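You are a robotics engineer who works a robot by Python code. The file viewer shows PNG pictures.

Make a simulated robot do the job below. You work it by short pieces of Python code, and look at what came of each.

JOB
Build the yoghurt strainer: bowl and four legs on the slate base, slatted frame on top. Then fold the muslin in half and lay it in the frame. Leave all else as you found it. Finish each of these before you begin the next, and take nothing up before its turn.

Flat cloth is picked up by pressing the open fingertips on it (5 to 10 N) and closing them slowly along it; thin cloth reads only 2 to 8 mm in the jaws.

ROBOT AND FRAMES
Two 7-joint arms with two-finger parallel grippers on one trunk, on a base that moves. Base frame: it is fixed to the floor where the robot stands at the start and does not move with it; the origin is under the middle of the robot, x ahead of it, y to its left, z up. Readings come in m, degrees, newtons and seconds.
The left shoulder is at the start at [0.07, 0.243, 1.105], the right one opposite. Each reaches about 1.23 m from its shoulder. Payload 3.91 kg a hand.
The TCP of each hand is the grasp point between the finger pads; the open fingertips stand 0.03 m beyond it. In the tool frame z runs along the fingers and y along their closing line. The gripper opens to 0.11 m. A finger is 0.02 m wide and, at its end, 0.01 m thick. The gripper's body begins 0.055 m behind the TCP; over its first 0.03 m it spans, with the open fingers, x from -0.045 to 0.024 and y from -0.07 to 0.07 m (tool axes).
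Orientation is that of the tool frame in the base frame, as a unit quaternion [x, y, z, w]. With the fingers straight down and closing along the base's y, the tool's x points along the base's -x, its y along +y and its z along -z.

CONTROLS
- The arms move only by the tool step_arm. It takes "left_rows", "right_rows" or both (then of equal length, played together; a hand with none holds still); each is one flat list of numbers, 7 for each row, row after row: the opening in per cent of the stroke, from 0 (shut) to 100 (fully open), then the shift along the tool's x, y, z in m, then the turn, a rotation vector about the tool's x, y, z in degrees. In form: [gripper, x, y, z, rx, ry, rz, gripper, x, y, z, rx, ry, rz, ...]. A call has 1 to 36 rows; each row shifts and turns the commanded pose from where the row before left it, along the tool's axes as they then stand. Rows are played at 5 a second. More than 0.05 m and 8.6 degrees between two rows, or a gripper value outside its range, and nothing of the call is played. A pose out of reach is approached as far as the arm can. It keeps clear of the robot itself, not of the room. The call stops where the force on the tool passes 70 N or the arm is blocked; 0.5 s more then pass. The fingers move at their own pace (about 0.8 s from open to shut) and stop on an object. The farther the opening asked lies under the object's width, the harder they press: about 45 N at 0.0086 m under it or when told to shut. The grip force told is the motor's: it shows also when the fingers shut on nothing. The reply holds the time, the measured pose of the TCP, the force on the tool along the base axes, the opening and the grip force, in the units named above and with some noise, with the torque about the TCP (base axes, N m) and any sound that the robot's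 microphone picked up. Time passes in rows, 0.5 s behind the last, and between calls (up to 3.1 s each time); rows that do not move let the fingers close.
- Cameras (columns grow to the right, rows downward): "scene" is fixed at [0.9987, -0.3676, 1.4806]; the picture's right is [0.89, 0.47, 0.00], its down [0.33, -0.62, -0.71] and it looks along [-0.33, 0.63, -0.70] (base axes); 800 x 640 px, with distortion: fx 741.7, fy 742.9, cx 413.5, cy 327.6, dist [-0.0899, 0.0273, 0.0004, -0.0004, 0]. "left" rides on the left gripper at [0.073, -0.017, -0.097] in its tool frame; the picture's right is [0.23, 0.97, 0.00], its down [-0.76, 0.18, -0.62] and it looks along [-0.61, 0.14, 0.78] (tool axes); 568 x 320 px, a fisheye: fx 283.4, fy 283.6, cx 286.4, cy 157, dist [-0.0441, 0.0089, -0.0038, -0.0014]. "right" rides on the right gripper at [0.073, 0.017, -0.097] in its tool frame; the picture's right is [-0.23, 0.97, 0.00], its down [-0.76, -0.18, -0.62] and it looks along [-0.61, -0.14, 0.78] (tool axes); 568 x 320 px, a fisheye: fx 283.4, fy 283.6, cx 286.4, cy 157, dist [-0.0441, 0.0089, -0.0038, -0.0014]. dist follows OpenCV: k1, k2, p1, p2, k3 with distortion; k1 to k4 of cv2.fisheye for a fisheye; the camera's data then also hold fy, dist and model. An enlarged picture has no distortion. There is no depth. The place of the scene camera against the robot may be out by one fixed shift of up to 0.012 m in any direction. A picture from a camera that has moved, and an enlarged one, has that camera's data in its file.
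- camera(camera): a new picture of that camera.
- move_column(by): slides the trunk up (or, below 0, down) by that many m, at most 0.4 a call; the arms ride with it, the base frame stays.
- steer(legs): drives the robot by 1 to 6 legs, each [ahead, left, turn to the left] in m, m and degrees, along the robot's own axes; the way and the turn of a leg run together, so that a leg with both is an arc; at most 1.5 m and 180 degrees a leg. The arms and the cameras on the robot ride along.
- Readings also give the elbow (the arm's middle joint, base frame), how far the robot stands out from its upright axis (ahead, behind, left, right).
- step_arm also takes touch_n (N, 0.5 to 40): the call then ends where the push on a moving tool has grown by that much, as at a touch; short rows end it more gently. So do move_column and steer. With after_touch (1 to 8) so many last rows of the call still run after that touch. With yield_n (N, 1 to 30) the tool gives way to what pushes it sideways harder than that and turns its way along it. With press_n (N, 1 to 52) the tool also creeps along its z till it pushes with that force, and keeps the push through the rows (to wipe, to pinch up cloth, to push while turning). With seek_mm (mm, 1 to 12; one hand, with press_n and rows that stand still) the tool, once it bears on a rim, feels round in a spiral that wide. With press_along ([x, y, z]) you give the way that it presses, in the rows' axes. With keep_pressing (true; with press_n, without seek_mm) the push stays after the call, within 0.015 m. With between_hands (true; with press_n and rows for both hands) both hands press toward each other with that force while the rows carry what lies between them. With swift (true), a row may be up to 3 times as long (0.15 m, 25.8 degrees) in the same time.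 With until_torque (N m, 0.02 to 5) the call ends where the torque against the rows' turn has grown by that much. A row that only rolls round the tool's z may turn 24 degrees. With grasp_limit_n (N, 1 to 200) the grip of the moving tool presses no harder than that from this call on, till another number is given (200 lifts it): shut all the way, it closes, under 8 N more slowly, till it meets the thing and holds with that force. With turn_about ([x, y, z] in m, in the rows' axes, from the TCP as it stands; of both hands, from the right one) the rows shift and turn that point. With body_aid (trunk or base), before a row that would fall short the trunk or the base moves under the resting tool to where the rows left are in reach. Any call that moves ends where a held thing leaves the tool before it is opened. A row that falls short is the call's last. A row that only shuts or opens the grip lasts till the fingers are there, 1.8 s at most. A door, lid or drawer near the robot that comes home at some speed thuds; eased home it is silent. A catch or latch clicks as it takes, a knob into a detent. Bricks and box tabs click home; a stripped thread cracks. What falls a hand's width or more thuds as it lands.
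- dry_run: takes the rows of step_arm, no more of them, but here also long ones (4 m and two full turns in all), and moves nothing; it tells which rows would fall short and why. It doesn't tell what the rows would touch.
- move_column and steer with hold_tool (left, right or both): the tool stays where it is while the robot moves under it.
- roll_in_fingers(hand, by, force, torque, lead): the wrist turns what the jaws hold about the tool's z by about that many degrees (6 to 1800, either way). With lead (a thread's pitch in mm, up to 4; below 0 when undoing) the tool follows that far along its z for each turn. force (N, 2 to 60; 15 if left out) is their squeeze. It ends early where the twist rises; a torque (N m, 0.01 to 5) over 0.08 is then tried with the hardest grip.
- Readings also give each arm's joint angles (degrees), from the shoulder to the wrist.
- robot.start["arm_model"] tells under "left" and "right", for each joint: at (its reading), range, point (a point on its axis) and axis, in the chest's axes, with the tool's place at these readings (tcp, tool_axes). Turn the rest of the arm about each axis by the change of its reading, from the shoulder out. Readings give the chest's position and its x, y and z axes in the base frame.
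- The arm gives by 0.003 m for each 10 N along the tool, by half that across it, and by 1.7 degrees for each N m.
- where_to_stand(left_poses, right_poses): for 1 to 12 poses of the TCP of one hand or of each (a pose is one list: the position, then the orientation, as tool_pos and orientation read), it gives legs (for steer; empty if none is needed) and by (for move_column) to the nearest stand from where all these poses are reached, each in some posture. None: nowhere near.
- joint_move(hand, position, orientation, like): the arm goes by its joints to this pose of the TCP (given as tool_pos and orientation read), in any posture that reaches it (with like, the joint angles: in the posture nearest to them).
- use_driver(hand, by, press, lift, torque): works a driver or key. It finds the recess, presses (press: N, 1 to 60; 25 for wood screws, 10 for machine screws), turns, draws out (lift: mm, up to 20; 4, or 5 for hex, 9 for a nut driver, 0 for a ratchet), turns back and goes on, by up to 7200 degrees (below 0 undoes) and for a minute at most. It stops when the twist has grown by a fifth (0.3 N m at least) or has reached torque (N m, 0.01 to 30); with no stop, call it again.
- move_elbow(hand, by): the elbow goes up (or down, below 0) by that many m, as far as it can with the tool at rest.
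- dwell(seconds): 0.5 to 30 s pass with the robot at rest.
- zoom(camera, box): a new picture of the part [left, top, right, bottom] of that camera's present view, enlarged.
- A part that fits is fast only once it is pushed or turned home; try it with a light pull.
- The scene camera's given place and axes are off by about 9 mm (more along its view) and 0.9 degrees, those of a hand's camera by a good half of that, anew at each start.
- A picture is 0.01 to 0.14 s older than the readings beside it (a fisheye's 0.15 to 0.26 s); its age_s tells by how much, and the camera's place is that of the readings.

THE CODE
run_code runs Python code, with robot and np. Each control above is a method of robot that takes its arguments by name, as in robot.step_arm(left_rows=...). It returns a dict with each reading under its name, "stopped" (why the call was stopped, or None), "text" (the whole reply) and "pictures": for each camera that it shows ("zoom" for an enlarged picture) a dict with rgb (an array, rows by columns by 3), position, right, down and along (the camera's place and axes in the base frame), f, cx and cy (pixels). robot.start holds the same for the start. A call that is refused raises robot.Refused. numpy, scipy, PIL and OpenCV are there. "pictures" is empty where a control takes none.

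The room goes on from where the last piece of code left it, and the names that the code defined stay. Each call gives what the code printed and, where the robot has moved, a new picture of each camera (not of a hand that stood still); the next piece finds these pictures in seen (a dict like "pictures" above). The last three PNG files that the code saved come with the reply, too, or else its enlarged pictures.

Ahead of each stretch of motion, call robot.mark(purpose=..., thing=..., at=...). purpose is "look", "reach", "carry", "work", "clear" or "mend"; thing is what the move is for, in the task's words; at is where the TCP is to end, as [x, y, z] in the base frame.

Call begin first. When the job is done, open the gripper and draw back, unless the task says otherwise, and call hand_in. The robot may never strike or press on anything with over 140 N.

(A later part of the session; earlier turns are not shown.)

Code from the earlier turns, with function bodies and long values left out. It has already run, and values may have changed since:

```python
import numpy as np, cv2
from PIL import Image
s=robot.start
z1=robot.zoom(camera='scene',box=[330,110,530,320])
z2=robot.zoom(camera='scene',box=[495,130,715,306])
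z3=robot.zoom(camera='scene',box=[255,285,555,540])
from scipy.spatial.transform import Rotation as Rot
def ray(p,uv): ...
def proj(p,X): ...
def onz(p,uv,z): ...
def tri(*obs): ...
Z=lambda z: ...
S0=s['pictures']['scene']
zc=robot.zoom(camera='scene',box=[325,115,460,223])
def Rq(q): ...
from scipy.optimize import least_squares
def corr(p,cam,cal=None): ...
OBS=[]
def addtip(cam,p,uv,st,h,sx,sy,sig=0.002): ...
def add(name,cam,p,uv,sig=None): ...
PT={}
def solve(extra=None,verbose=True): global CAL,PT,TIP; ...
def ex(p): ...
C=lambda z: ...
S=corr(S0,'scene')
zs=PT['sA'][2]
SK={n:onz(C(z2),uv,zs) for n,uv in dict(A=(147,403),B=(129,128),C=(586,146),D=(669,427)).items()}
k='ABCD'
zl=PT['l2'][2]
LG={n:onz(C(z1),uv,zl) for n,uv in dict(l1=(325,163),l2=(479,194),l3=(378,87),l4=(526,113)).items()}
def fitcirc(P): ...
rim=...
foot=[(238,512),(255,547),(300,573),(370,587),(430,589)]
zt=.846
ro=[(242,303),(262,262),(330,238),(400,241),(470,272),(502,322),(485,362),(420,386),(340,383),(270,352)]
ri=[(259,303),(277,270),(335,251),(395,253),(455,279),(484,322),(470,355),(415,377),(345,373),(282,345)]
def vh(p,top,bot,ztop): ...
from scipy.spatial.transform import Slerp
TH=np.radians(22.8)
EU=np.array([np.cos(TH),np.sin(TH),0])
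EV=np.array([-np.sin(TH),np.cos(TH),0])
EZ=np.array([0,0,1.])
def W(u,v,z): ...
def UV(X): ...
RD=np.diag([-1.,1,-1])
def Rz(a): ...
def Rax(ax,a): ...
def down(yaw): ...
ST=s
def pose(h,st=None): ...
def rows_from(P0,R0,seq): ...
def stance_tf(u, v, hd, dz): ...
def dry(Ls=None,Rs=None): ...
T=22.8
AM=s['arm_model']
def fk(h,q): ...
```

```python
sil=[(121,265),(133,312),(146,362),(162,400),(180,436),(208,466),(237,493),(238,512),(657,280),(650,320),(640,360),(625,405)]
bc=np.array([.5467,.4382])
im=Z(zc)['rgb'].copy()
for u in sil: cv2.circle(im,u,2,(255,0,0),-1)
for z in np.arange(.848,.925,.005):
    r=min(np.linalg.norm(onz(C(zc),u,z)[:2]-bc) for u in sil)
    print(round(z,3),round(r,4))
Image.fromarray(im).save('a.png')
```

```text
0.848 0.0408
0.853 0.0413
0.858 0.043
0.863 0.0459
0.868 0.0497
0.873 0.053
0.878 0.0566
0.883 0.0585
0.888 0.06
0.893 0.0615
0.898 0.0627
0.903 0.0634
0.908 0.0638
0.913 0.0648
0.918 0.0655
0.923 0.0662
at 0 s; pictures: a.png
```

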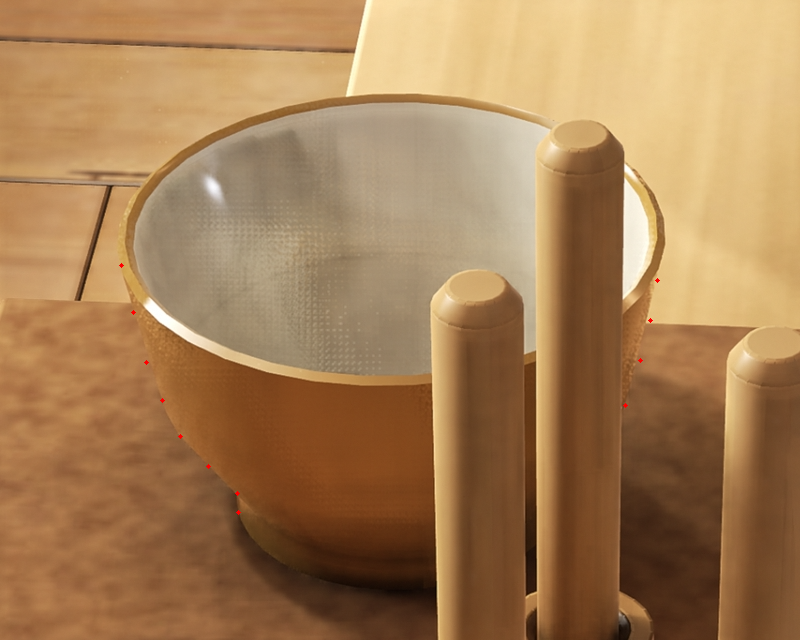

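```python
from scipy.interpolate import CubicSpline
def dense(P0,R0,g0,wps,blend=0.04,N=60):
    # polyline through waypoints with rounded corners -> dense list of parameter values
    Ps=[P0]+[np.array(w[0],float) for w in wps];Rs=[R0]+[w[1] for w in wps];gs=[g0]+[w[2] for w in wps]
    n=len(wps);t=np.linspace(0,n,n*N+1)
    P=np.stack([np.interp(t,range(n+1),[p[i] for p in Ps]) for i in range(3)],1)
    for k in range(1,n):
        la=np.linalg.norm(Ps[k]-Ps[k-1]);lb=np.linalg.norm(Ps[k+1]-Ps[k])
        if la<1e-6 or lb<1e-6: continue
        a=min(.5,blend/la);b=min(.5,blend/lb)
        A=Ps[k]+(Ps[k-1]-Ps[k])*a;B=Ps[k]+(Ps[k+1]-Ps[k])*b
        m=(t>=k-a)&(t<=k+b);w=((t[m]-(k-a))/(a+b))[:,None]
        P[m]=(1-w)**2*A+2*w*(1-w)*Ps[k]+w**2*B
    R=Slerp(range(n+1),Rot.from_matrix(np.array(Rs)))(t)
    return t,P,R,np.interp(t,range(n+1),gs)
CMD={};GRIP={'left':100.,'right':100.}
def cur(h):
    P,R=pose(h)
    return P,R
def plan(paths,v=0.04,w=7.0,blend=0.04,ease=True):
    D={h:dense(*cur(h),GRIP[h],wp,blend) for h,wp in paths.items()}
    cost=None
    for h,(t,P,R,g) in D.items():
        c=np.maximum(np.linalg.norm(np.diff(P,axis=0),axis=1)/v,np.degrees((R[:-1].inv()*R[1:]).magnitude())/w)
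        c=np.maximum(c,np.abs(np.diff(g))/30)
        cost=c if cost is None else np.maximum(cost,c)
    cum=np.r_[0,np.cumsum(cost+1e-9)];L=cum[-1]
    n=max(2,int(np.ceil(L+(2 if ease else 0))))
    k=np.arange(n);sp=np.minimum(1,np.minimum(k+1,n-k)/3.) if ease else np.ones(n)
    while sp.sum()<L:
        n+=1;k=np.arange(n);sp=np.minimum(1,np.minimum(k+1,n-k)/3.)
    at=np.cumsum(sp)/sp.sum()*L
    out={}
    for h,(t,P,R,g) in D.items():
        tt=np.clip(np.interp(at,cum,t),0,t[-1]);Ri=Slerp(t,R)(tt).as_matrix()
        out[h]=[(np.array([np.interp(a,t,P[:,i]) for i in range(3)]),Ri[j],float(np.interp(a,t,g))) for j,a in enumerate(tt)]
    return out
def show(r,hs=('left','right')):
    print('t',r['t'],'stopped',r['stopped'])
    for h in hs:
        P,R=pose(h,r)
        print(h,P,'uv',UV(P),'z-axis',R[:,2],'yaw',round(np.degrees(np.arctan2(-R[0,1],R[1,1])),1),'F',r[h+'_wrist_force'],'M',r[h+'_moment'],'w',r[h+'_width'],'g',r[h+'_grasp_force'],'q',r[h+'_joint angles'],'elb',r[h+'_elbow'])
    for l in r['text'].split('\n'):
        if not any(l.startswith(k) for k in ('t:','left_','right_','trunk','robot x','stands','chest','at ')): print('  >',l)
def upd(r):
    global ST
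    ST=r;return r
def play(seqs,**kw):
    k={h+'_rows':rows_from(*cur(h),sq) for h,sq in seqs.items()}
    r=upd(robot.step_arm(**k,**kw))
    for h,sq in seqs.items(): GRIP[h]=sq[-1][2]
    show(r,list(seqs));return r
def go(paths,v=0.04,w=7.0,blend=0.04,test=True,**kw):
    sq=plan(paths,v,w,blend)
    if test:
        tx=robot.dry_run(**{h+'_rows':rows_from(*cur(h),q) for h,q in sq.items()})['text']
        if 'every row is in reach' not in tx: print('NOT PLAYED',tx);return None
    return play(sq,**kw)
yb=15.
rad=np.array([-np.sin(np.radians(yb)),np.cos(np.radians(yb)),0]);tan=np.array([np.cos(np.radians(yb)),np.sin(np.radians(yb)),0])
Rb=Rax(tan,-9)@down(yb);print(Rb[:,2],rad)
Pb=np.array([*bc,.924])+rad*.0645
pre=Pb-Rb[:,2]*.075
robot.mark(purpose='reach',thing='bowl',at=pre.tolist())
show(upd(robot.move_column(by=0.16)))
r=go({'left':[(pre+[0.03,0,.08],Rb,50),(pre,Rb,36)]},blend=.08)
print(pre)
```

```text
[ 0.0405 -0.1511 -0.9877] [-0.2588  0.9659  0.    ]
t 2.5 stopped None
left [0.7539 0.4128 1.1653] uv [0.855  0.0884 1.1653] z-axis [-0.004 -0.002 -1.   ] yaw 0.0 F [0.2, 0.1, 0.2] M [-0.01, 0.02, 0.02] w 0.11 g 0.2 q [65.1, 56.2, -45.5, 104.0, 81.2, -115.3, 40.4] elb [0.3725, 0.6763, 1.1518]
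right [ 0.6204 -0.1621  1.178 ] uv [ 0.5091 -0.3898  1.178 ] z-axis [ 0.    -0.002 -1.   ] yaw -0.0 F [-0.3, 0.8, 0.3] M [0.01, 0.05, -0.01] w 0.1101 g 0.0 q [72.2, 43.6, -55.4, 124.0, -89.0, 115.3, -103.4] elb [0.4684, -0.5951, 1.1608]
t 6.2 stopped None
left [0.5268 0.5114 1.    ] uv [0.6838 0.2673 1.    ] z-axis [ 0.0402 -0.1516 -0.9876] yaw 15.1 F [-0.4, 0.1, 0.0] M [-0.02, -0.01, -0.02] w 0.0398 g 0.1 q [48.2, 93.3, -58.4, 126.7, 91.4, -73.5, 48.2] elb [0.0846, 0.7831, 1.2779]
  > left joints allow a turn about the tool's z of: [220.0, -120.0]
[0.527  0.5118 0.9981]
at 6 s; pictures: scene, right, left
```

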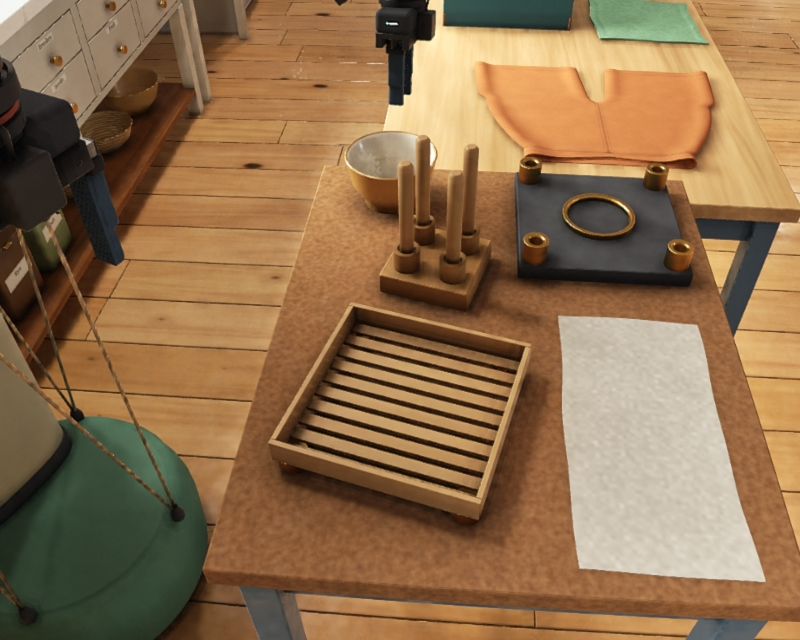

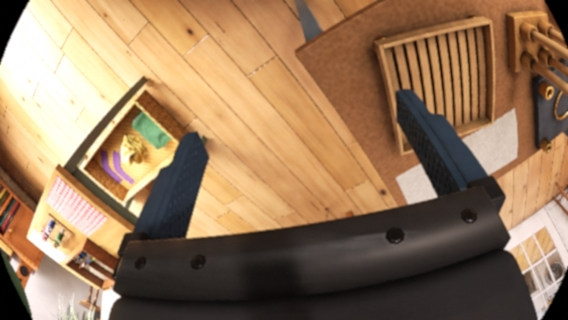

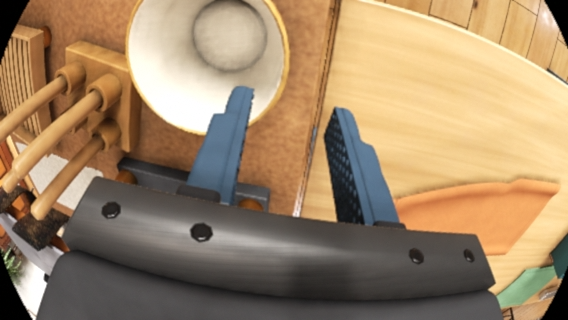

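```python
L1=seen['left'];st1=ST
def circ(c,r,z,n=48): a=np.linspace(0,2*np.pi,n,endpoint=False);return np.c_[c[0]+r*np.cos(a),c[1]+r*np.sin(a),np.full(n,z)]
def ov(p,cam,pts,col=(255,0,0),im=None,rad=1):
    im=p['rgb'].copy() if im is None else im
    for uv in proj(corr(p,cam),pts):
        if np.all(np.abs(uv)<5000): cv2.circle(im,(int(round(uv[0]*16)),int(round(uv[1]*16))),rad*16,col,-1,cv2.LINE_AA,4)
    return im
zz=robot.zoom(camera='left',box=[110,0,310,160]);zbl=Z(zz)
Image.fromarray(ov(zbl,'left',circ(bc,.0662,.921))).save('a.png')
zs2=robot.zoom(camera='scene',box=[340,0,473,110]);P,R=pose('left');w=ST['left_width']
Image.fromarray(ov(Z(zs2),'scene',[P+R@np.array([x,y*(w/2+.0005),.03]) for x in(-.0097,.0097) for y in(-1,1)],rad=2)).save('b.png')
zs3=robot.zoom(camera='left',box=[0,30,160,230]);
Image.fromarray(ov(Z(zs3),'left',list(LG.values())+[PT['rack']],rad=2)).save('c.png')
```

```text
at 6 s; pictures: a.png, b.png, c.png
```

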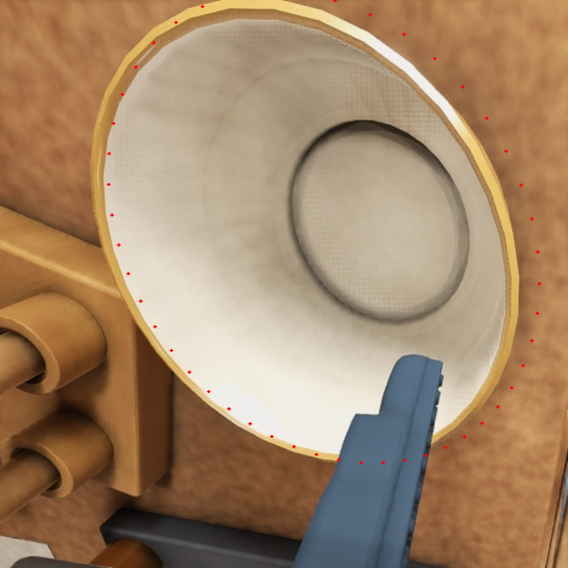

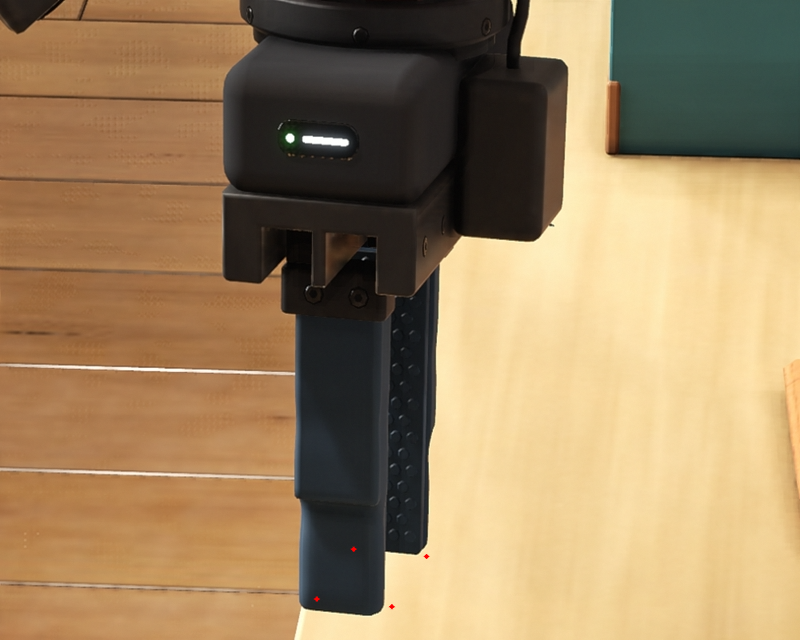

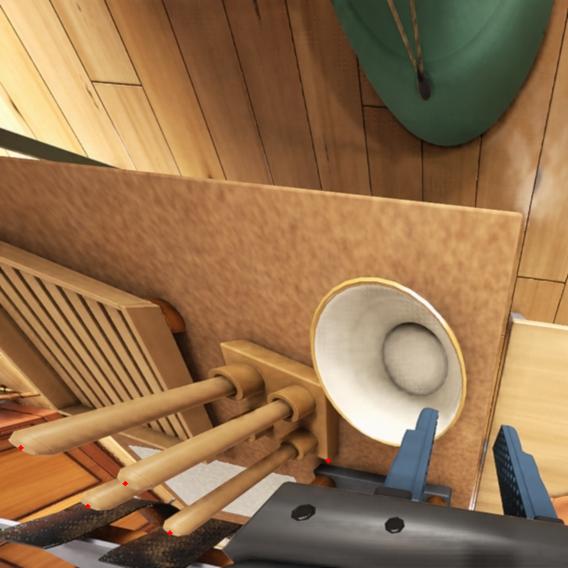

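```python
rimL=[(91,160),(99,103),(125,56),(165,21),(208,3),(335,13),(400,47),(455,101),(497,175),(519,275),(510,345),(480,407),(320,460),(260,443),(200,404),(150,347),(112,275),(96,215)]
def fitrim(obs,x0):
    def res(x): return np.concatenate([[np.linalg.norm(onz(p,u,x[2])[:2]-x[:2])-x[3] for u in us] for p,us in obs])
    o=least_squares(res,x0,x_scale=.001);return o.x,np.std(o.fun)
print(fitrim([(corr(zbl,'left'),rimL),(C(zc),rim)],[*bc,.92,.066]))
addtip('scene',Z(zs2),(419,555),st1,'left',-1,1,.001)
add('tab2','scene',S0,(327,167),.002);add('tab2','left',Z(zs3),(523,211),.006)
add('rack','left',zbl,(136,496),.005)
add('rack2','scene',Z(z1),(247,504),.001);add('rack2','left',Z(zs3),(221,343),.006)
solve(ex)
x,e=fitrim([(corr(zbl,'left'),rimL),(C(zc),rim)],[*bc,.92,.066]);print(x,e)
for z in(.845,.85,.855):print(z,fitcirc([onz(C(zc),u,z) for u in foot]))
```

```text
(array([0.5492, 0.4343, 0.9237, 0.0658]), np.float64(0.0006676331391732961))
scene [0.0041 0.0024 0.004 ] [0.1217 0.0714 0.4159]
left [-0.0028 -0.0006  0.0028] [-0.518   0.1752 -0.4118]
right [-0.0062 -0.0027 -0.0029] [0.1285 0.0684 0.1293]
tip [ 0.0002 -0.     -0.0002]
f_far_l [0.6395 0.1705 0.8916]
f_far_r [0.8511 0.2026 0.8915]
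f_near_l [ 0.6717 -0.042   0.8917]
f_near_r [ 0.8838 -0.0092  0.8916]
l2 [0.7182 0.2817 1.0281]
l4 [0.7098 0.3414 1.0281]
rack [0.7325 0.3722 0.8772]
rack2 [0.6353 0.2449 0.8763]
ring [0.8412 0.4957 0.8749]
sA [0.7922 0.3741 0.8986]
sB [0.7212 0.543  0.8986]
tab [ 0.6746 -0.1644  0.8448]
tab2 [0.4099 0.4679 0.8453]
[('l', 'ring', [0.6, 1.7]), ('s', 'tip', [1.3, 0.1]), ('s', 'tab2', [-1.3, -0.2])]
[0.5494 0.4345 0.9237 0.0658] 0.0007153906668919251
0.845 (array([0.5461, 0.4392]), np.float64(0.04122254649853263), np.float64(0.000576339328137175))
0.85 (array([0.5497, 0.4328]), np.float64(0.04089593954033458), np.float64(0.0005717729815414606))
0.855 (array([0.5533, 0.4264]), np.float64(0.040569332582104864), np.float64(0.0005672066349460953))
at 6 s; pictures: none, as the robot has not moved
```

```python
bc=x[:2].copy()
Pb=np.array([*bc,.926])+rad*.0642
robot.mark(purpose='reach',thing='bowl',at=Pb.tolist())
sq=plan({'left':[(Pb-Rb[:,2]*.035,Rb,32),(Pb,Rb,25)]},v=.025)
sq['left']+=[(Pb,Rb,14),(Pb,Rb,6),(Pb,Rb,0),(Pb,Rb,0)]
r=play(sq)
```

```text
t 9.2 stopped None
left [0.5321 0.4946 0.9297] uv [0.6822 0.2498 0.9297] z-axis [ 0.0461 -0.1728 -0.9839] yaw 14.5 F [-3.9, -1.3, 5.3] M [-0.68, -0.02, -0.38] w 0.0052 g 44.6 q [43.6, 89.8, -61.4, 125.1, 85.9, -67.3, 48.9] elb [0.1047, 0.7829, 1.2532]
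  > left joints allow a turn about the tool's z of: [220.0, -120.0]
at 9 s; pictures: scene, left
```

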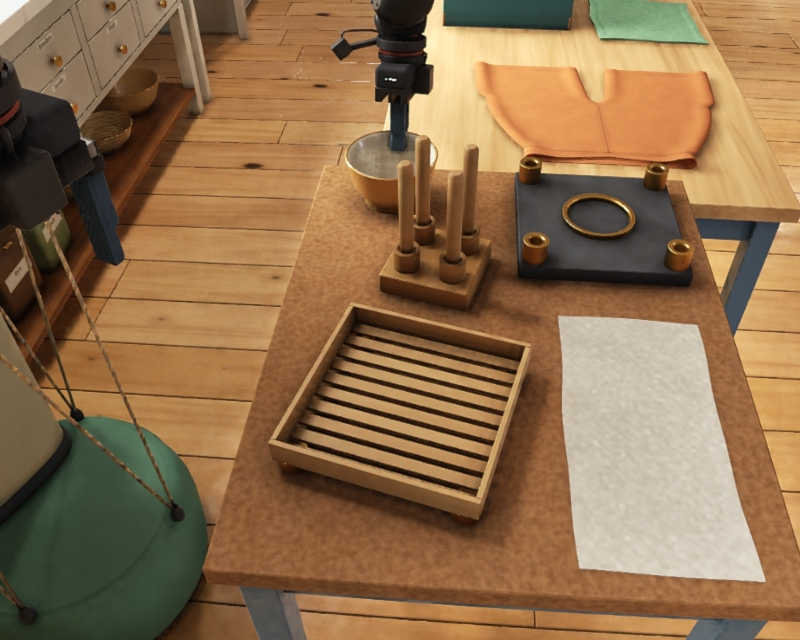

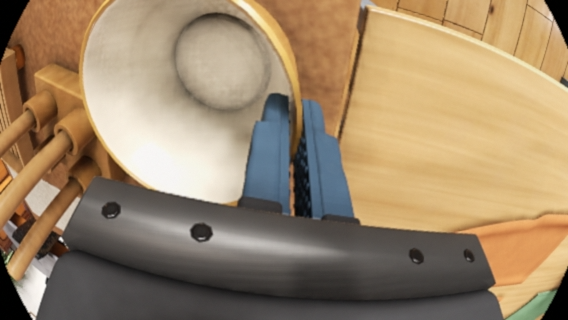

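```python
SK={n:onz(C(z2),uv,PT['sA'][2]) for n,uv in dict(A=(147,403),B=(129,128),C=(586,146),D=(669,427)).items()}
sc=np.mean(list(SK.values()),0);print(sc)
P,R=pose('left');off=P[:2]-bc
Pp=np.array([*(sc[:2]+off),P[2]+.02+.03])
robot.mark(purpose='carry',thing='bowl',at=(Pp-[0,0,.03]).tolist())
r=go({'left':[(P+[0,0,.095],R,0),(np.array([Pp[0],Pp[1],P[2]+.095]),R,0),(Pp,R,0)]},v=.035,blend=.04)
print(Pp,R[:,2])
zb1=robot.zoom(camera='scene',box=[530,130,670,250])
zb2=robot.zoom(camera='left',box=[70,-40,320,210])
```

```text
[0.8415 0.4944 0.8986]
t 12.4 stopped None
left [0.8245 0.5567 0.9791] uv [0.9758 0.1937 0.9791] z-axis [ 0.0449 -0.1429 -0.9887] yaw 14.9 F [0.2, -0.1, -3.5] M [0.16, 0.06, 0.0] w 0.0051 g 44.8 q [60.5, 62.6, -57.9, 85.7, 83.2, -88.8, 33.9] elb [0.3211, 0.7092, 1.148]
  > left joints allow a turn about the tool's z of: [200.0, -140.0]
[0.8242 0.5544 0.9797] [ 0.0461 -0.1728 -0.9839]
Traceback (most recent call last):
  File "code15", line 10, in <module>
    zb2=robot.zoom(camera='left',box=[70,-40,320,210])
Refused: -40 is not a number from 0 to 320
at 12 s; pictures: scene, left, 035_zoom.png
```

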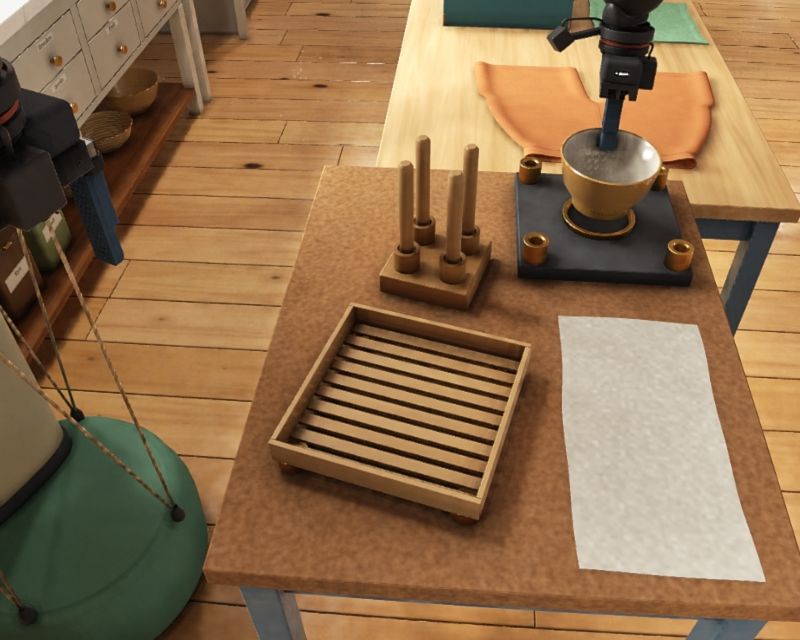

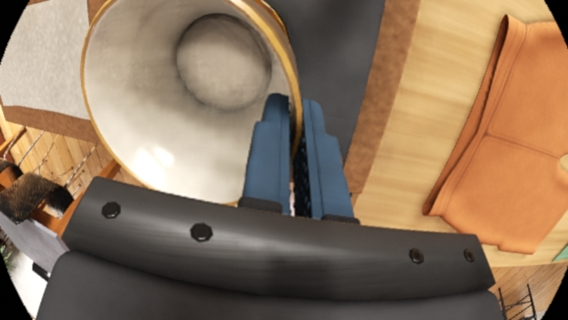

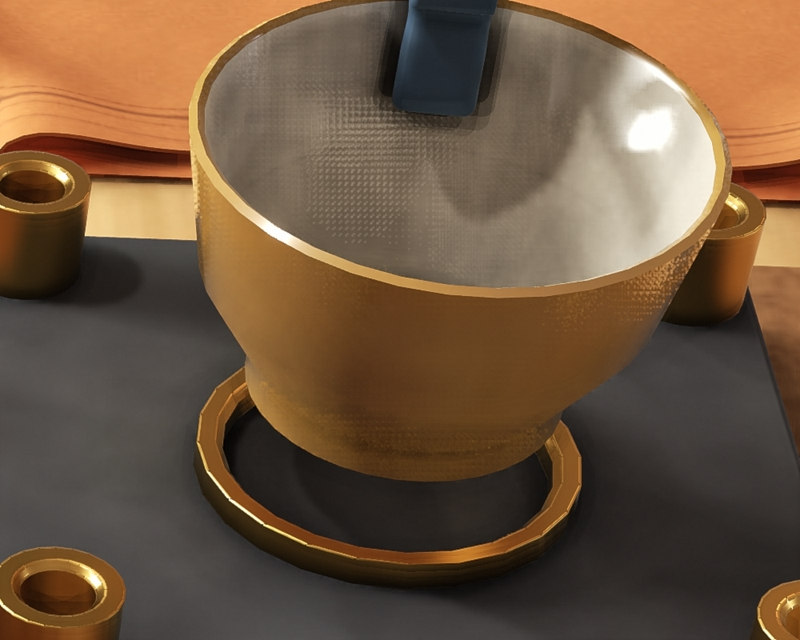

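```python
def cur(h):
    P,R=pose(h);F=np.array(ST[h+'_wrist_force']);M=np.array(ST[h+'_moment']);z=R[:,2]
    if np.linalg.norm(F)<1.2: F=F*0
    if np.linalg.norm(M)<.08: M=M*0
    return P-(.00015*F+.00015*z*(F@z)),Rot.from_rotvec(-np.radians(1.7)*M).as_matrix()@R
zb1=robot.zoom(camera='scene',box=[535,115,690,245])
zb2=robot.zoom(camera='left',box=[70,0,320,210])
P,R=pose('left');print(cur('left'))
```

```text
(array([0.8244, 0.5568, 0.9801]), array([[-0.9659, -0.2548,  0.0467],
       [-0.2589,  0.9546, -0.1476],
       [-0.007 , -0.1546, -0.9879]]))
at 12 s; pictures: 037_zoom.png, 038_zoom.png
```

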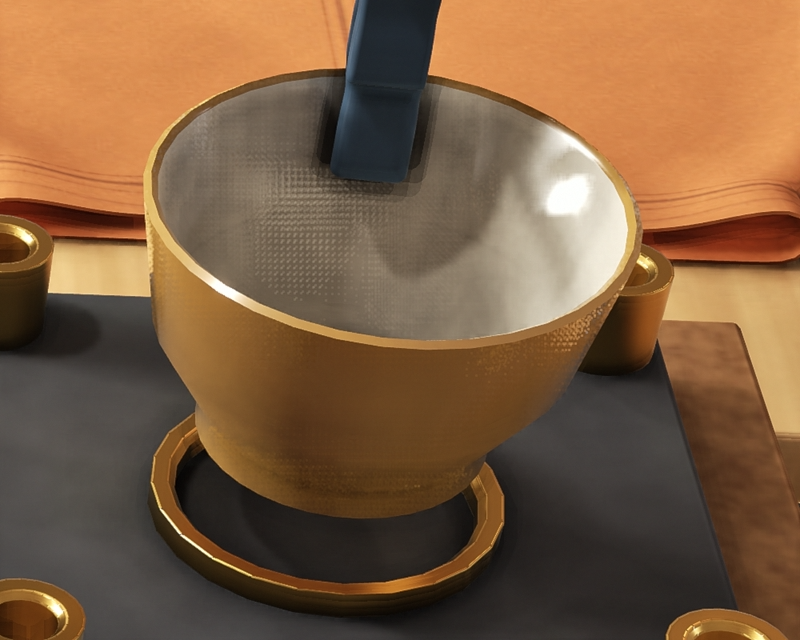

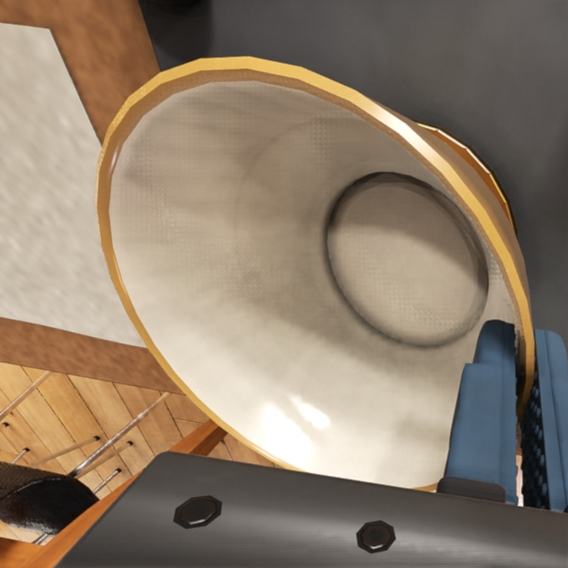

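```python
rS=[(143,182),(153,147),(185,113),(240,85),(300,71),(340,69),(440,78),(510,101),(575,135),(622,181),(641,230),(631,272),(597,308),(540,336),(440,350),(350,341),(265,314),(195,273),(157,226)]
fS=[(197,432),(212,461),(250,492),(300,511),(360,519),(420,511),(460,492)]
rL=[(96,207),(103,142),(128,96),(160,71),(200,58),(245,56),(300,68),(360,96),(420,136),(480,200),(518,275),(280,467),(215,423),(165,369),(125,305),(103,250)]
def onpl(p,uv,c,n):
    o,d=ray(p,uv);return o+d*((c-o)@n)/(d@n)
def fitbowl(obs,x0):
    def res(x):
        n=np.array([x[3],x[4],1]);n/=np.linalg.norm(n);out=[]
        for p,us,dz,r in obs:
            c=x[:3]+n*dz;out+=[np.linalg.norm(onpl(p,u,c,n)-c)-r for u in us]
        return np.array(out)
    o=least_squares(res,x0,x_scale=.001);return o.x,np.std(o.fun)
xb,e=fitbowl([(C(zb1),rS,0,.0659),(C(zb1),fS,-.075,.041),(corr(Z(zb2),'left'),rL,0,.0659)],[.84,.495,.975,0,0]);print(xb,e)
print(fitbowl([(C(zb1),rS,0,.0659),(C(zb1),fS,-.075,.041)],[.84,.495,.975,0,0]))
n=np.array([xb[3],xb[4],1]);n/=np.linalg.norm(n);ft=xb[:3]-.075*n;print('foot',ft,'target',sc)
for z in (.875,.877,.879):print(z,fitcirc([onz(C(z2),u,z) for u in ro]))
```

```text
[ 0.8426  0.4973  0.9702  0.0263 -0.0405] 0.0004881277533112694
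(array([ 0.842 ,  0.4987,  0.9693,  0.029 , -0.0399]), np.float64(0.00029625963356730804))
foot [0.8406 0.5003 0.8953] target [0.8415 0.4944 0.8986]
0.875 (array([0.8406, 0.4995]), np.float64(0.05036815582024013), np.float64(0.0005706268491808488))
0.877 (array([0.8411, 0.4967]), np.float64(0.050200561595941544), np.float64(0.0005687281542098182))
0.879 (array([0.8417, 0.4938]), np.float64(0.05003296737162894), np.float64(0.0005668294592388173))
at 12 s; pictures: none, as the robot has not moved
```

```python
P,R=cur('left')
Rc=Rot.from_rotvec(np.cross(n,EZ)).as_matrix()
def bowl_at(z): return np.array([sc[0],sc[1]+.0003,z])+Rc@(P-ft),Rc@R,0
robot.mark(purpose='carry',thing='bowl',at=bowl_at(.869)[0].tolist())
a=bowl_at(.886)
mid=((P+a[0])/2,Rot.from_rotvec(np.cross(n,EZ)/2).as_matrix()@R,0)
r=play({'left':[mid,a]+[bowl_at(z) for z in np.arange(.882,.862,-.003)]},touch_n=4)
Pm,Rm=pose('left');print('foot z',(Pm-Rc@(P-ft)))
zb3=robot.zoom(camera='scene',box=[535,135,690,259])
```

```text
t 14.7 stopped stopped in row 9 (left hand): the force on the tool changed by as much as was asked; the commanded pose now lies on the row's line, as far along as the tool got
left [0.8218 0.5535 0.9502] uv [0.9721 0.1918 0.9502] z-axis [ 0.0646 -0.1861 -0.9804] yaw 14.9 F [0.0, -0.1, -1.1] M [0.13, 0.03, 0.0] w 0.0051 g 44.6 q [57.7, 62.7, -57.1, 85.3, 84.4, -84.9, 32.8] elb [0.3127, 0.7088, 1.1355]
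  > left joints allow a turn about the tool's z of: [200.0, -140.0]
  > stopped in row 9 (left hand): the force on the tool changed by as much as was asked; the commanded pose now lies on the row's line, as far along as the tool got
foot z [0.8402 0.4937 0.8682]
at 15 s; pictures: scene, left, 040_zoom.png
```

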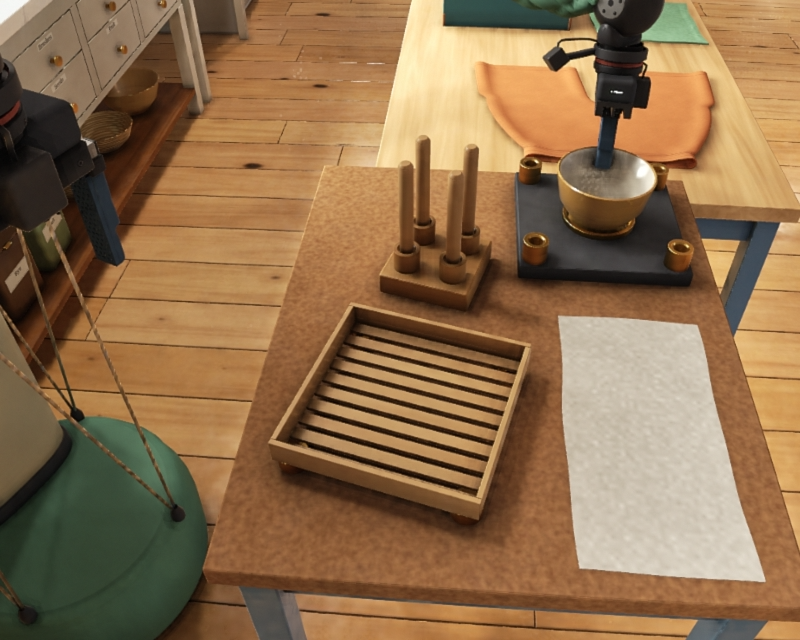

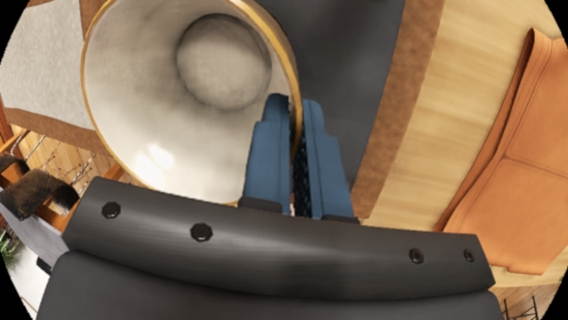

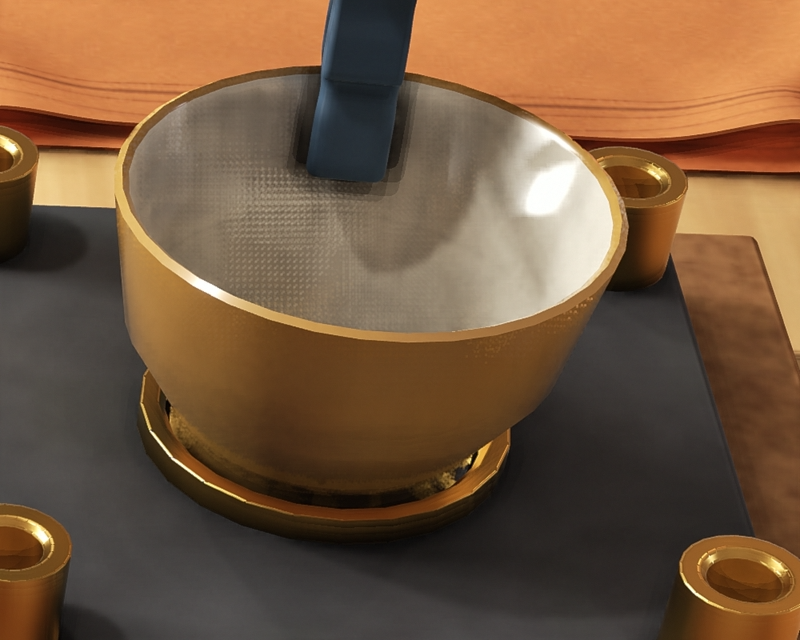

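```python
P,R=cur('left')
LG={n:onz(C(z1),uv,PT['l2'][2]) for n,uv in dict(l1=(325,163),l2=(479,194),l3=(378,87),l4=(526,113)).items()}
RL=down(15)
robot.mark(purpose='clear',thing='bowl',at=(P-R[:,2]*.05).tolist())
r=play({'left':[(P,R,10),(P,R,20),(P,R,26),(P-R[:,2]*.008,R,28),(P-R[:,2]*.028,R,30),(P-R[:,2]*.05,R,30)]})
pre=LG['l4']+[0,0,.05]
robot.mark(purpose='reach',thing='leg',at=pre.tolist())
P,R=cur('left')
r=go({'left':[(np.array([P[0]-.02,P[1]-.03,1.10]),RL,36),(pre+[0.005,0.01,.025],RL,36),(pre,RL,36)]},blend=.06)
zz=robot.zoom(camera='left',box=[190,0,390,200]);zl4=Z(zz)
Image.fromarray(ov(zl4,'left',list(LG.values())+[LG['l4']-[0,0,d] for d in(.04,.08,.125)],rad=2)).save('a.png')
```

```text
t 16.8 stopped None
left [0.8185 0.5637 1.0008] uv [0.973  0.2025 1.0008] z-axis [ 0.0686 -0.1856 -0.9802] yaw 14.9 F [-0.7, -0.3, 0.9] M [0.03, 0.01, -0.01] w 0.033 g 0.0 q [59.9, 63.8, -55.4, 86.2, 85.4, -88.6, 33.0] elb [0.3102, 0.7134, 1.1505]
  > left joints allow a turn about the tool's z of: [200.0, -140.0]
t 19.2 stopped None
left [0.7102 0.3421 1.0759] uv [0.7873 0.0402 1.0759] z-axis [ 0.0062 -0.0012 -1.    ] yaw 14.9 F [0.9, -0.4, -0.7] M [0.01, -0.02, 0.01] w 0.04 g 0.1 q [65.2, 58.6, -58.2, 113.3, 81.5, -103.8, 65.0] elb [0.3607, 0.6871, 1.1531]
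  > left joints allow a turn about the tool's z of: [230.0, -110.0]
at 19 s; pictures: scene, left, a.png
```

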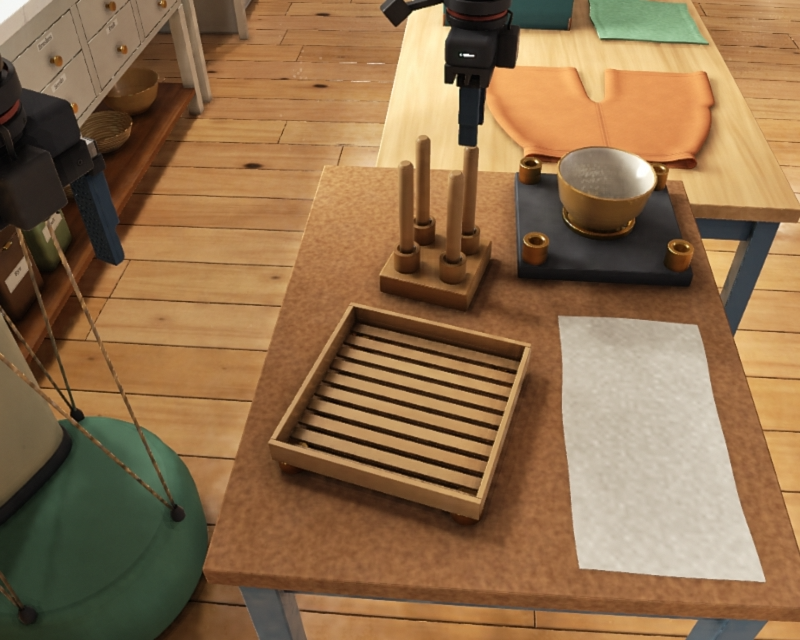

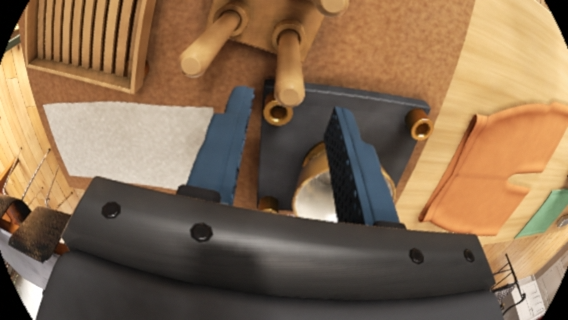

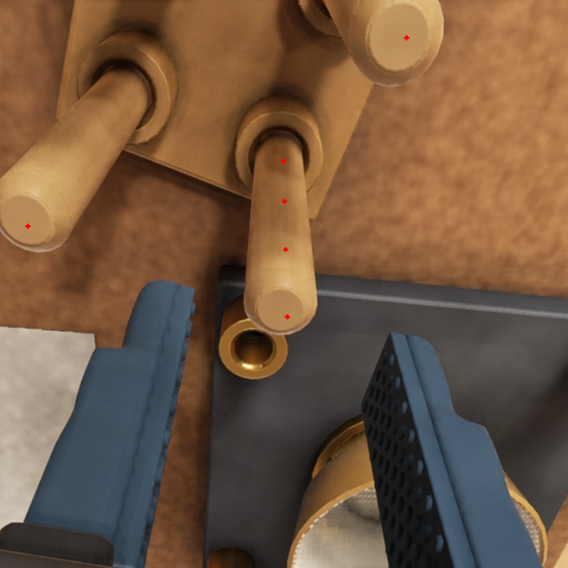

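```python
add('l4','left',zl4,(280,308));add('l2','left',zl4,(25,220));add('l3','left',zl4,(398,36));add('l3','scene',Z(z1),(378,87));add('sA','left',zl4,(254,349))
add('rack','left',zl4,(314,219),.005)
addtip('left',zl4,(195,288),ST,'left',1,-1,.004);addtip('left',zl4,(391,332),ST,'left',1,1,.004)
OBS[:]=[o for o in OBS if not(isinstance(o[3],str) and o[3]=='ring')]
solve(ex)
SK={n:onz(C(z2),uv,PT['sA'][2]) for n,uv in dict(A=(147,403),B=(129,128),C=(586,146),D=(669,427)).items()}
LG={n:onz(C(z1),uv,PT['l2'][2]) for n,uv in dict(l1=(325,163),l2=(479,194),l3=(378,87),l4=(526,113)).items()}
print(SK,LG)
G=PT['l4']-[0,0,.018]
robot.mark(purpose='reach',thing='leg',at=G.tolist())
sq=plan({'left':[(G+[0,0,.03],RL,35),(G,RL,30)]},v=.025)
sq['left']+=[(G,RL,20),(G,RL,10),(G,RL,0)]
r=play(sq)
```

```text
scene [0.0005 0.0034 0.0056] [0.178  0.3179 0.3649]
left [-0.0025 -0.0007  0.0019] [-0.7983  0.1876 -0.2795]
right [-0.0061 -0.0027 -0.0034] [0.0995 0.0311 0.1342]
tip [ 0.0003  0.0002 -0.0002]
f_far_l [0.6399 0.1702 0.8917]
f_far_r [0.851  0.2023 0.8916]
f_near_l [ 0.6717 -0.042   0.8917]
f_near_r [ 0.8831 -0.0095  0.8917]
l2 [0.7177 0.281  1.0274]
l3 [0.6512 0.3319 1.0281]
l4 [0.7098 0.3401 1.0274]
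rack [0.7329 0.3719 0.8769]
rack2 [0.6356 0.245  0.876 ]
sA [0.7927 0.3737 0.8983]
sB [0.7218 0.5444 0.8983]
tab [ 0.6746 -0.1643  0.845 ]
tab2 [0.41   0.4689 0.8444]
[('l', 'tip', [-0.7, -1.6]), ('l', 'tip', [-1.4, -1.6]), ('s', 'tab2', [-1.6, -0.2]), ('l', 'sA', [1.5, 1.7]), ('l', 'tip', [2.5, 2.5]), ('l', 'tip', [1.6, 2.0])]
{'A': array([0.7925, 0.3743, 0.8983]), 'B': array([0.7212, 0.5445, 0.8983]), 'C': array([0.8909, 0.6163, 0.8983]), 'D': array([0.9623, 0.4459, 0.8983])} {'l1': array([0.6578, 0.2748, 1.0274]), 'l2': array([0.7176, 0.2818, 1.0274]), 'l3': array([0.6506, 0.3329, 1.0274]), 'l4': array([0.7097, 0.3415, 1.0274])}
t 22.1 stopped None
left [0.7097 0.3401 1.0104] uv [0.786  0.0385 1.0104] z-axis [-0.0119 -0.0016 -0.9999] yaw 14.9 F [-1.1, 0.7, 2.3] M [0.07, 0.11, -0.03] w 0.0168 g 40.8 q [61.6, 58.8, -61.0, 112.4, 78.4, -99.1, 64.0] elb [0.3489, 0.6884, 1.1339]
  > left joints allow a turn about the tool's z of: [230.0, -110.0]
at 22 s; pictures: scene, left
```

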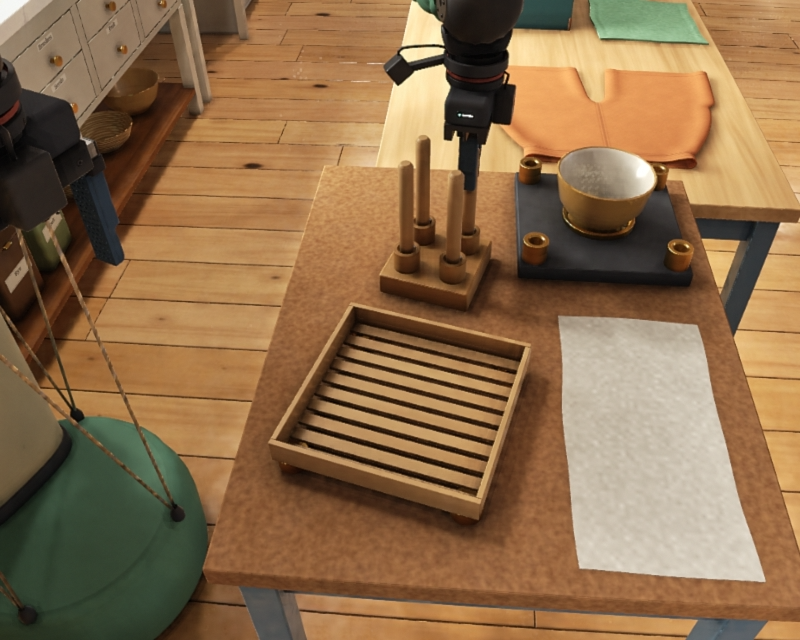

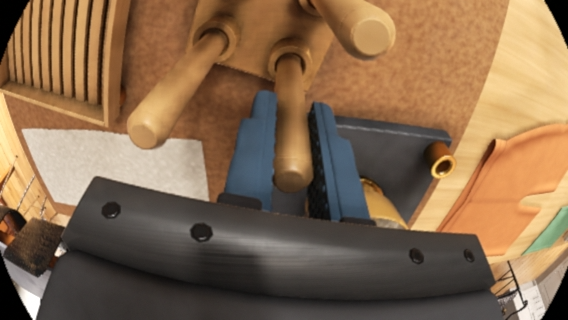

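```python
P,R=cur('left');Gp,GR=pose('left')
T_=np.array([*SK['C'][:2],P[2]+.05])
robot.mark(purpose='carry',thing='leg',at=[*SK['C'][:2],1.002])
r=go({'left':[(P+[0,0,.115],R,0),(T_+[0,0,.065],R,0),(T_,R,0)]},v=.04,blend=.05)
def look_leg(sk):
    P,R=pose('left');a=proj(corr(S0,'scene'),sk)[0]
    z_s=robot.zoom(camera='scene',box=[int(a[0]-62),int(max(0,a[1]-80)),int(a[0]+78),int(a[1]+32)])
    z_h=robot.zoom(camera='left',box=[240,10,340,110])
    return Z(z_s),Z(z_h)
ps,ph=look_leg(SK['C'])
P,R=pose('left');line=[P+[0,0,-d] for d in(.05,.08,.11,.133)]
Image.fromarray(ov(ps,'scene',line+[SK['C']],rad=2)).save('a.png');Image.fromarray(ov(ph,'left',line+[SK['C']],rad=2)).save('b.png')
```

```text
t 25.4 stopped None
left [0.8927 0.6157 1.0604] uv [1.0615 0.2217 1.0604] z-axis [-0.0052 -0.0067 -1.    ] yaw 15.1 F [-0.5, 0.0, -0.2] M [0.0, 0.0, -0.01] w 0.0168 g 40.7 q [73.6, 56.3, -63.2, 70.7, 77.2, -98.8, 26.2] elb [0.3887, 0.6737, 1.1925]
  > left joints allow a turn about the tool's z of: [190.0, -150.0]
at 25 s; pictures: scene, left, a.png, b.png
```

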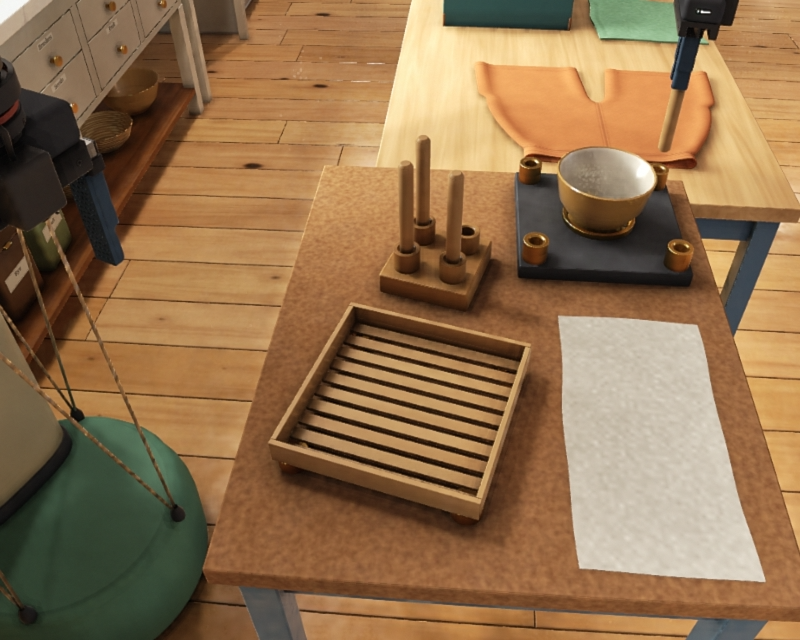

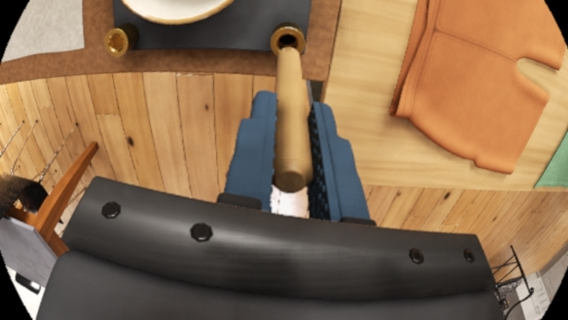

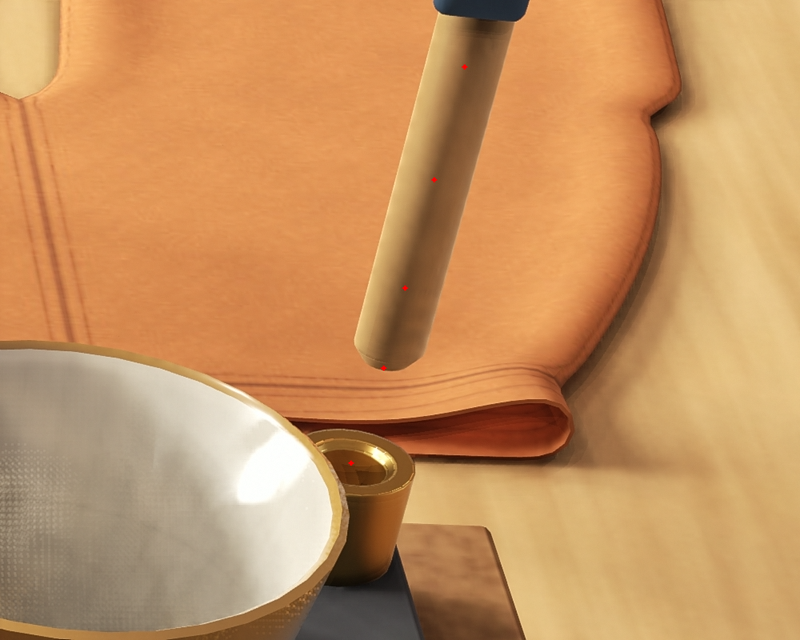

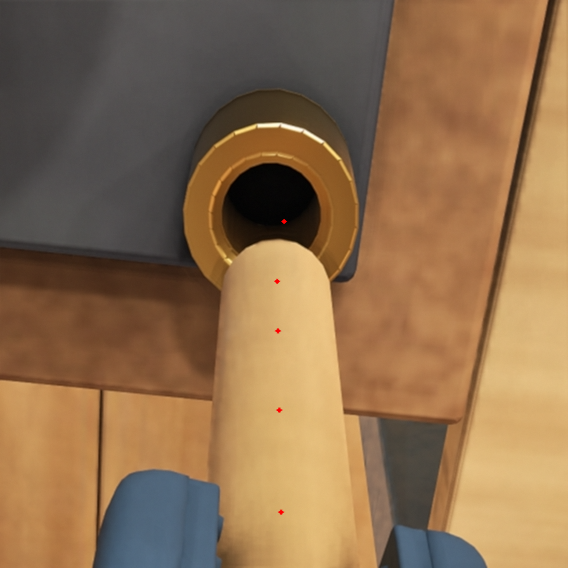

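```python
def axis_from(pa,a1,a2,pb,b1,b2,z):
    A=[];b=[]
    for p,u1,u2 in((pa,a1,a2),(pb,b1,b2)):
        o,d1=ray(p,u1);_,d2=ray(p,u2);n=np.cross(d1,d2);n/=np.linalg.norm(n);A.append(n);b.append(n@o)
    d=np.cross(*A);d/=np.linalg.norm(d);d*=np.sign(d[2])
    return np.linalg.solve(np.array(A+[EZ]),np.array(b+[z])),d
cs,ch=corr(ps,'scene'),corr(ph,'left')
tip,d=axis_from(cs,(393,340),(473,30),ch,(276,300),(279,470),.929)
skC,e=tri((cs,(352,463)),(ch,(271,212)));print('tip',tip,d,'sock',skC,e,onz(ch,(271,212),.8983))
P,R=cur('left')
tgt=(skC+onz(ch,(271,212),.8983))/2
dxy=np.r_[(tgt-tip)[:2],0];print(dxy)
robot.mark(purpose='carry',thing='leg',at=[*(P+dxy)[:2],1.0])
seq=[(P+dxy*.6-[0,0,.008],R,0),(P+dxy-[0,0,.018],R,0)]+[(P+dxy-[0,0,d_],R,0) for d_ in np.arange(.023,.066,.005)]
r=play({'left':seq},touch_n=7)
```

```text
tip [0.8933 0.6159 0.929 ] [-0.0088 -0.0041  1.    ] sock [0.8909 0.6136 0.8996] [0.0006, 0.0006] [0.8906 0.6136 0.8983]
[-0.0025 -0.0023  0.    ]
t 28.7 stopped stopped in row 11 (left hand): the force on the tool changed by as much as was asked; the commanded pose now lies on the row's line, as far along as the tool got
left [0.8907 0.6148 1.0028] uv [1.0593 0.2216 1.0028] z-axis [-0.0015 -0.0042 -1.    ] yaw 14.9 F [2.2, 0.0, 1.6] M [0.04, -0.23, -0.01] w 0.0168 g 41.0 q [69.2, 56.4, -62.9, 71.0, 76.2, -94.5, 26.2] elb [0.3824, 0.6745, 1.1658]
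  > left joints allow a turn about the tool's z of: [190.0, -150.0]
  > stopped in row 11 (left hand): the force on the tool changed by as much as was asked; the commanded pose now lies on the row's line, as far along as the tool got
at 29 s; pictures: scene, left
```

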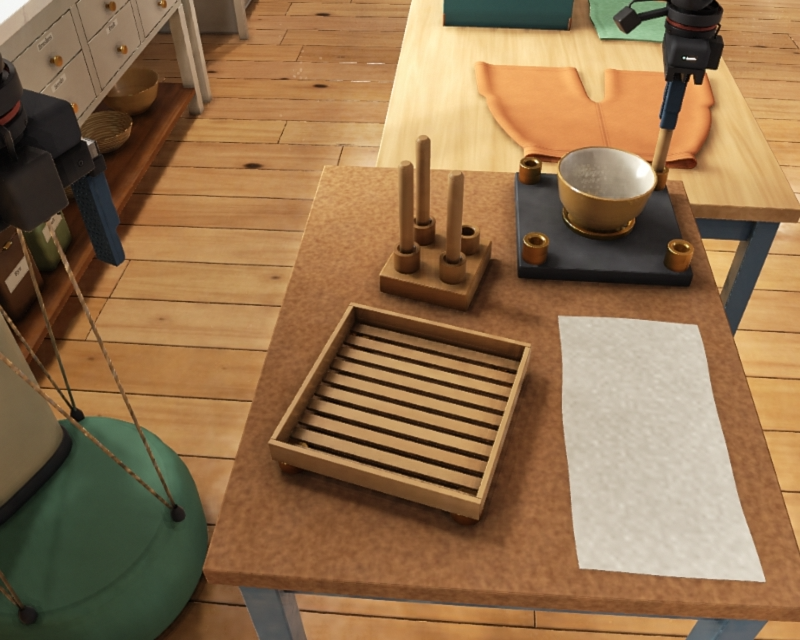

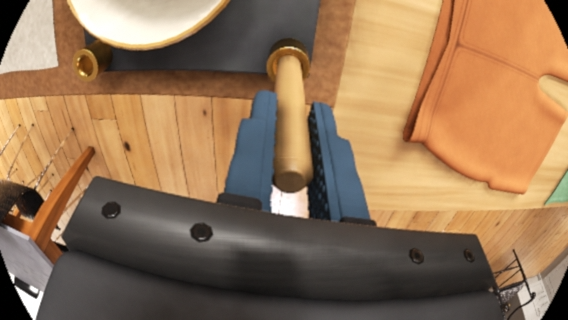

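```python
P,R=cur('left')
robot.mark(purpose='work',thing='leg',at=(P-[0,0,.004]).tolist())
r=upd(robot.step_arm(left_rows=[0,0,0,0,0,0,0]*6,press_n=30));show(r,['left'])
```

```text
t 30.1 stopped None
left [0.8884 0.6142 1.0034] uv [1.057  0.2219 1.0034] z-axis [ 0.0065 -0.0032 -1.    ] yaw 15.2 F [1.0, 1.0, 31.2] M [0.11, -0.12, -0.01] w 0.0168 g 40.9 q [69.0, 56.1, -62.8, 70.3, 75.9, -94.2, 25.9] elb [0.3821, 0.6717, 1.164]
  > left joints allow a turn about the tool's z of: [190.0, -150.0]
at 30 s; pictures: scene
```

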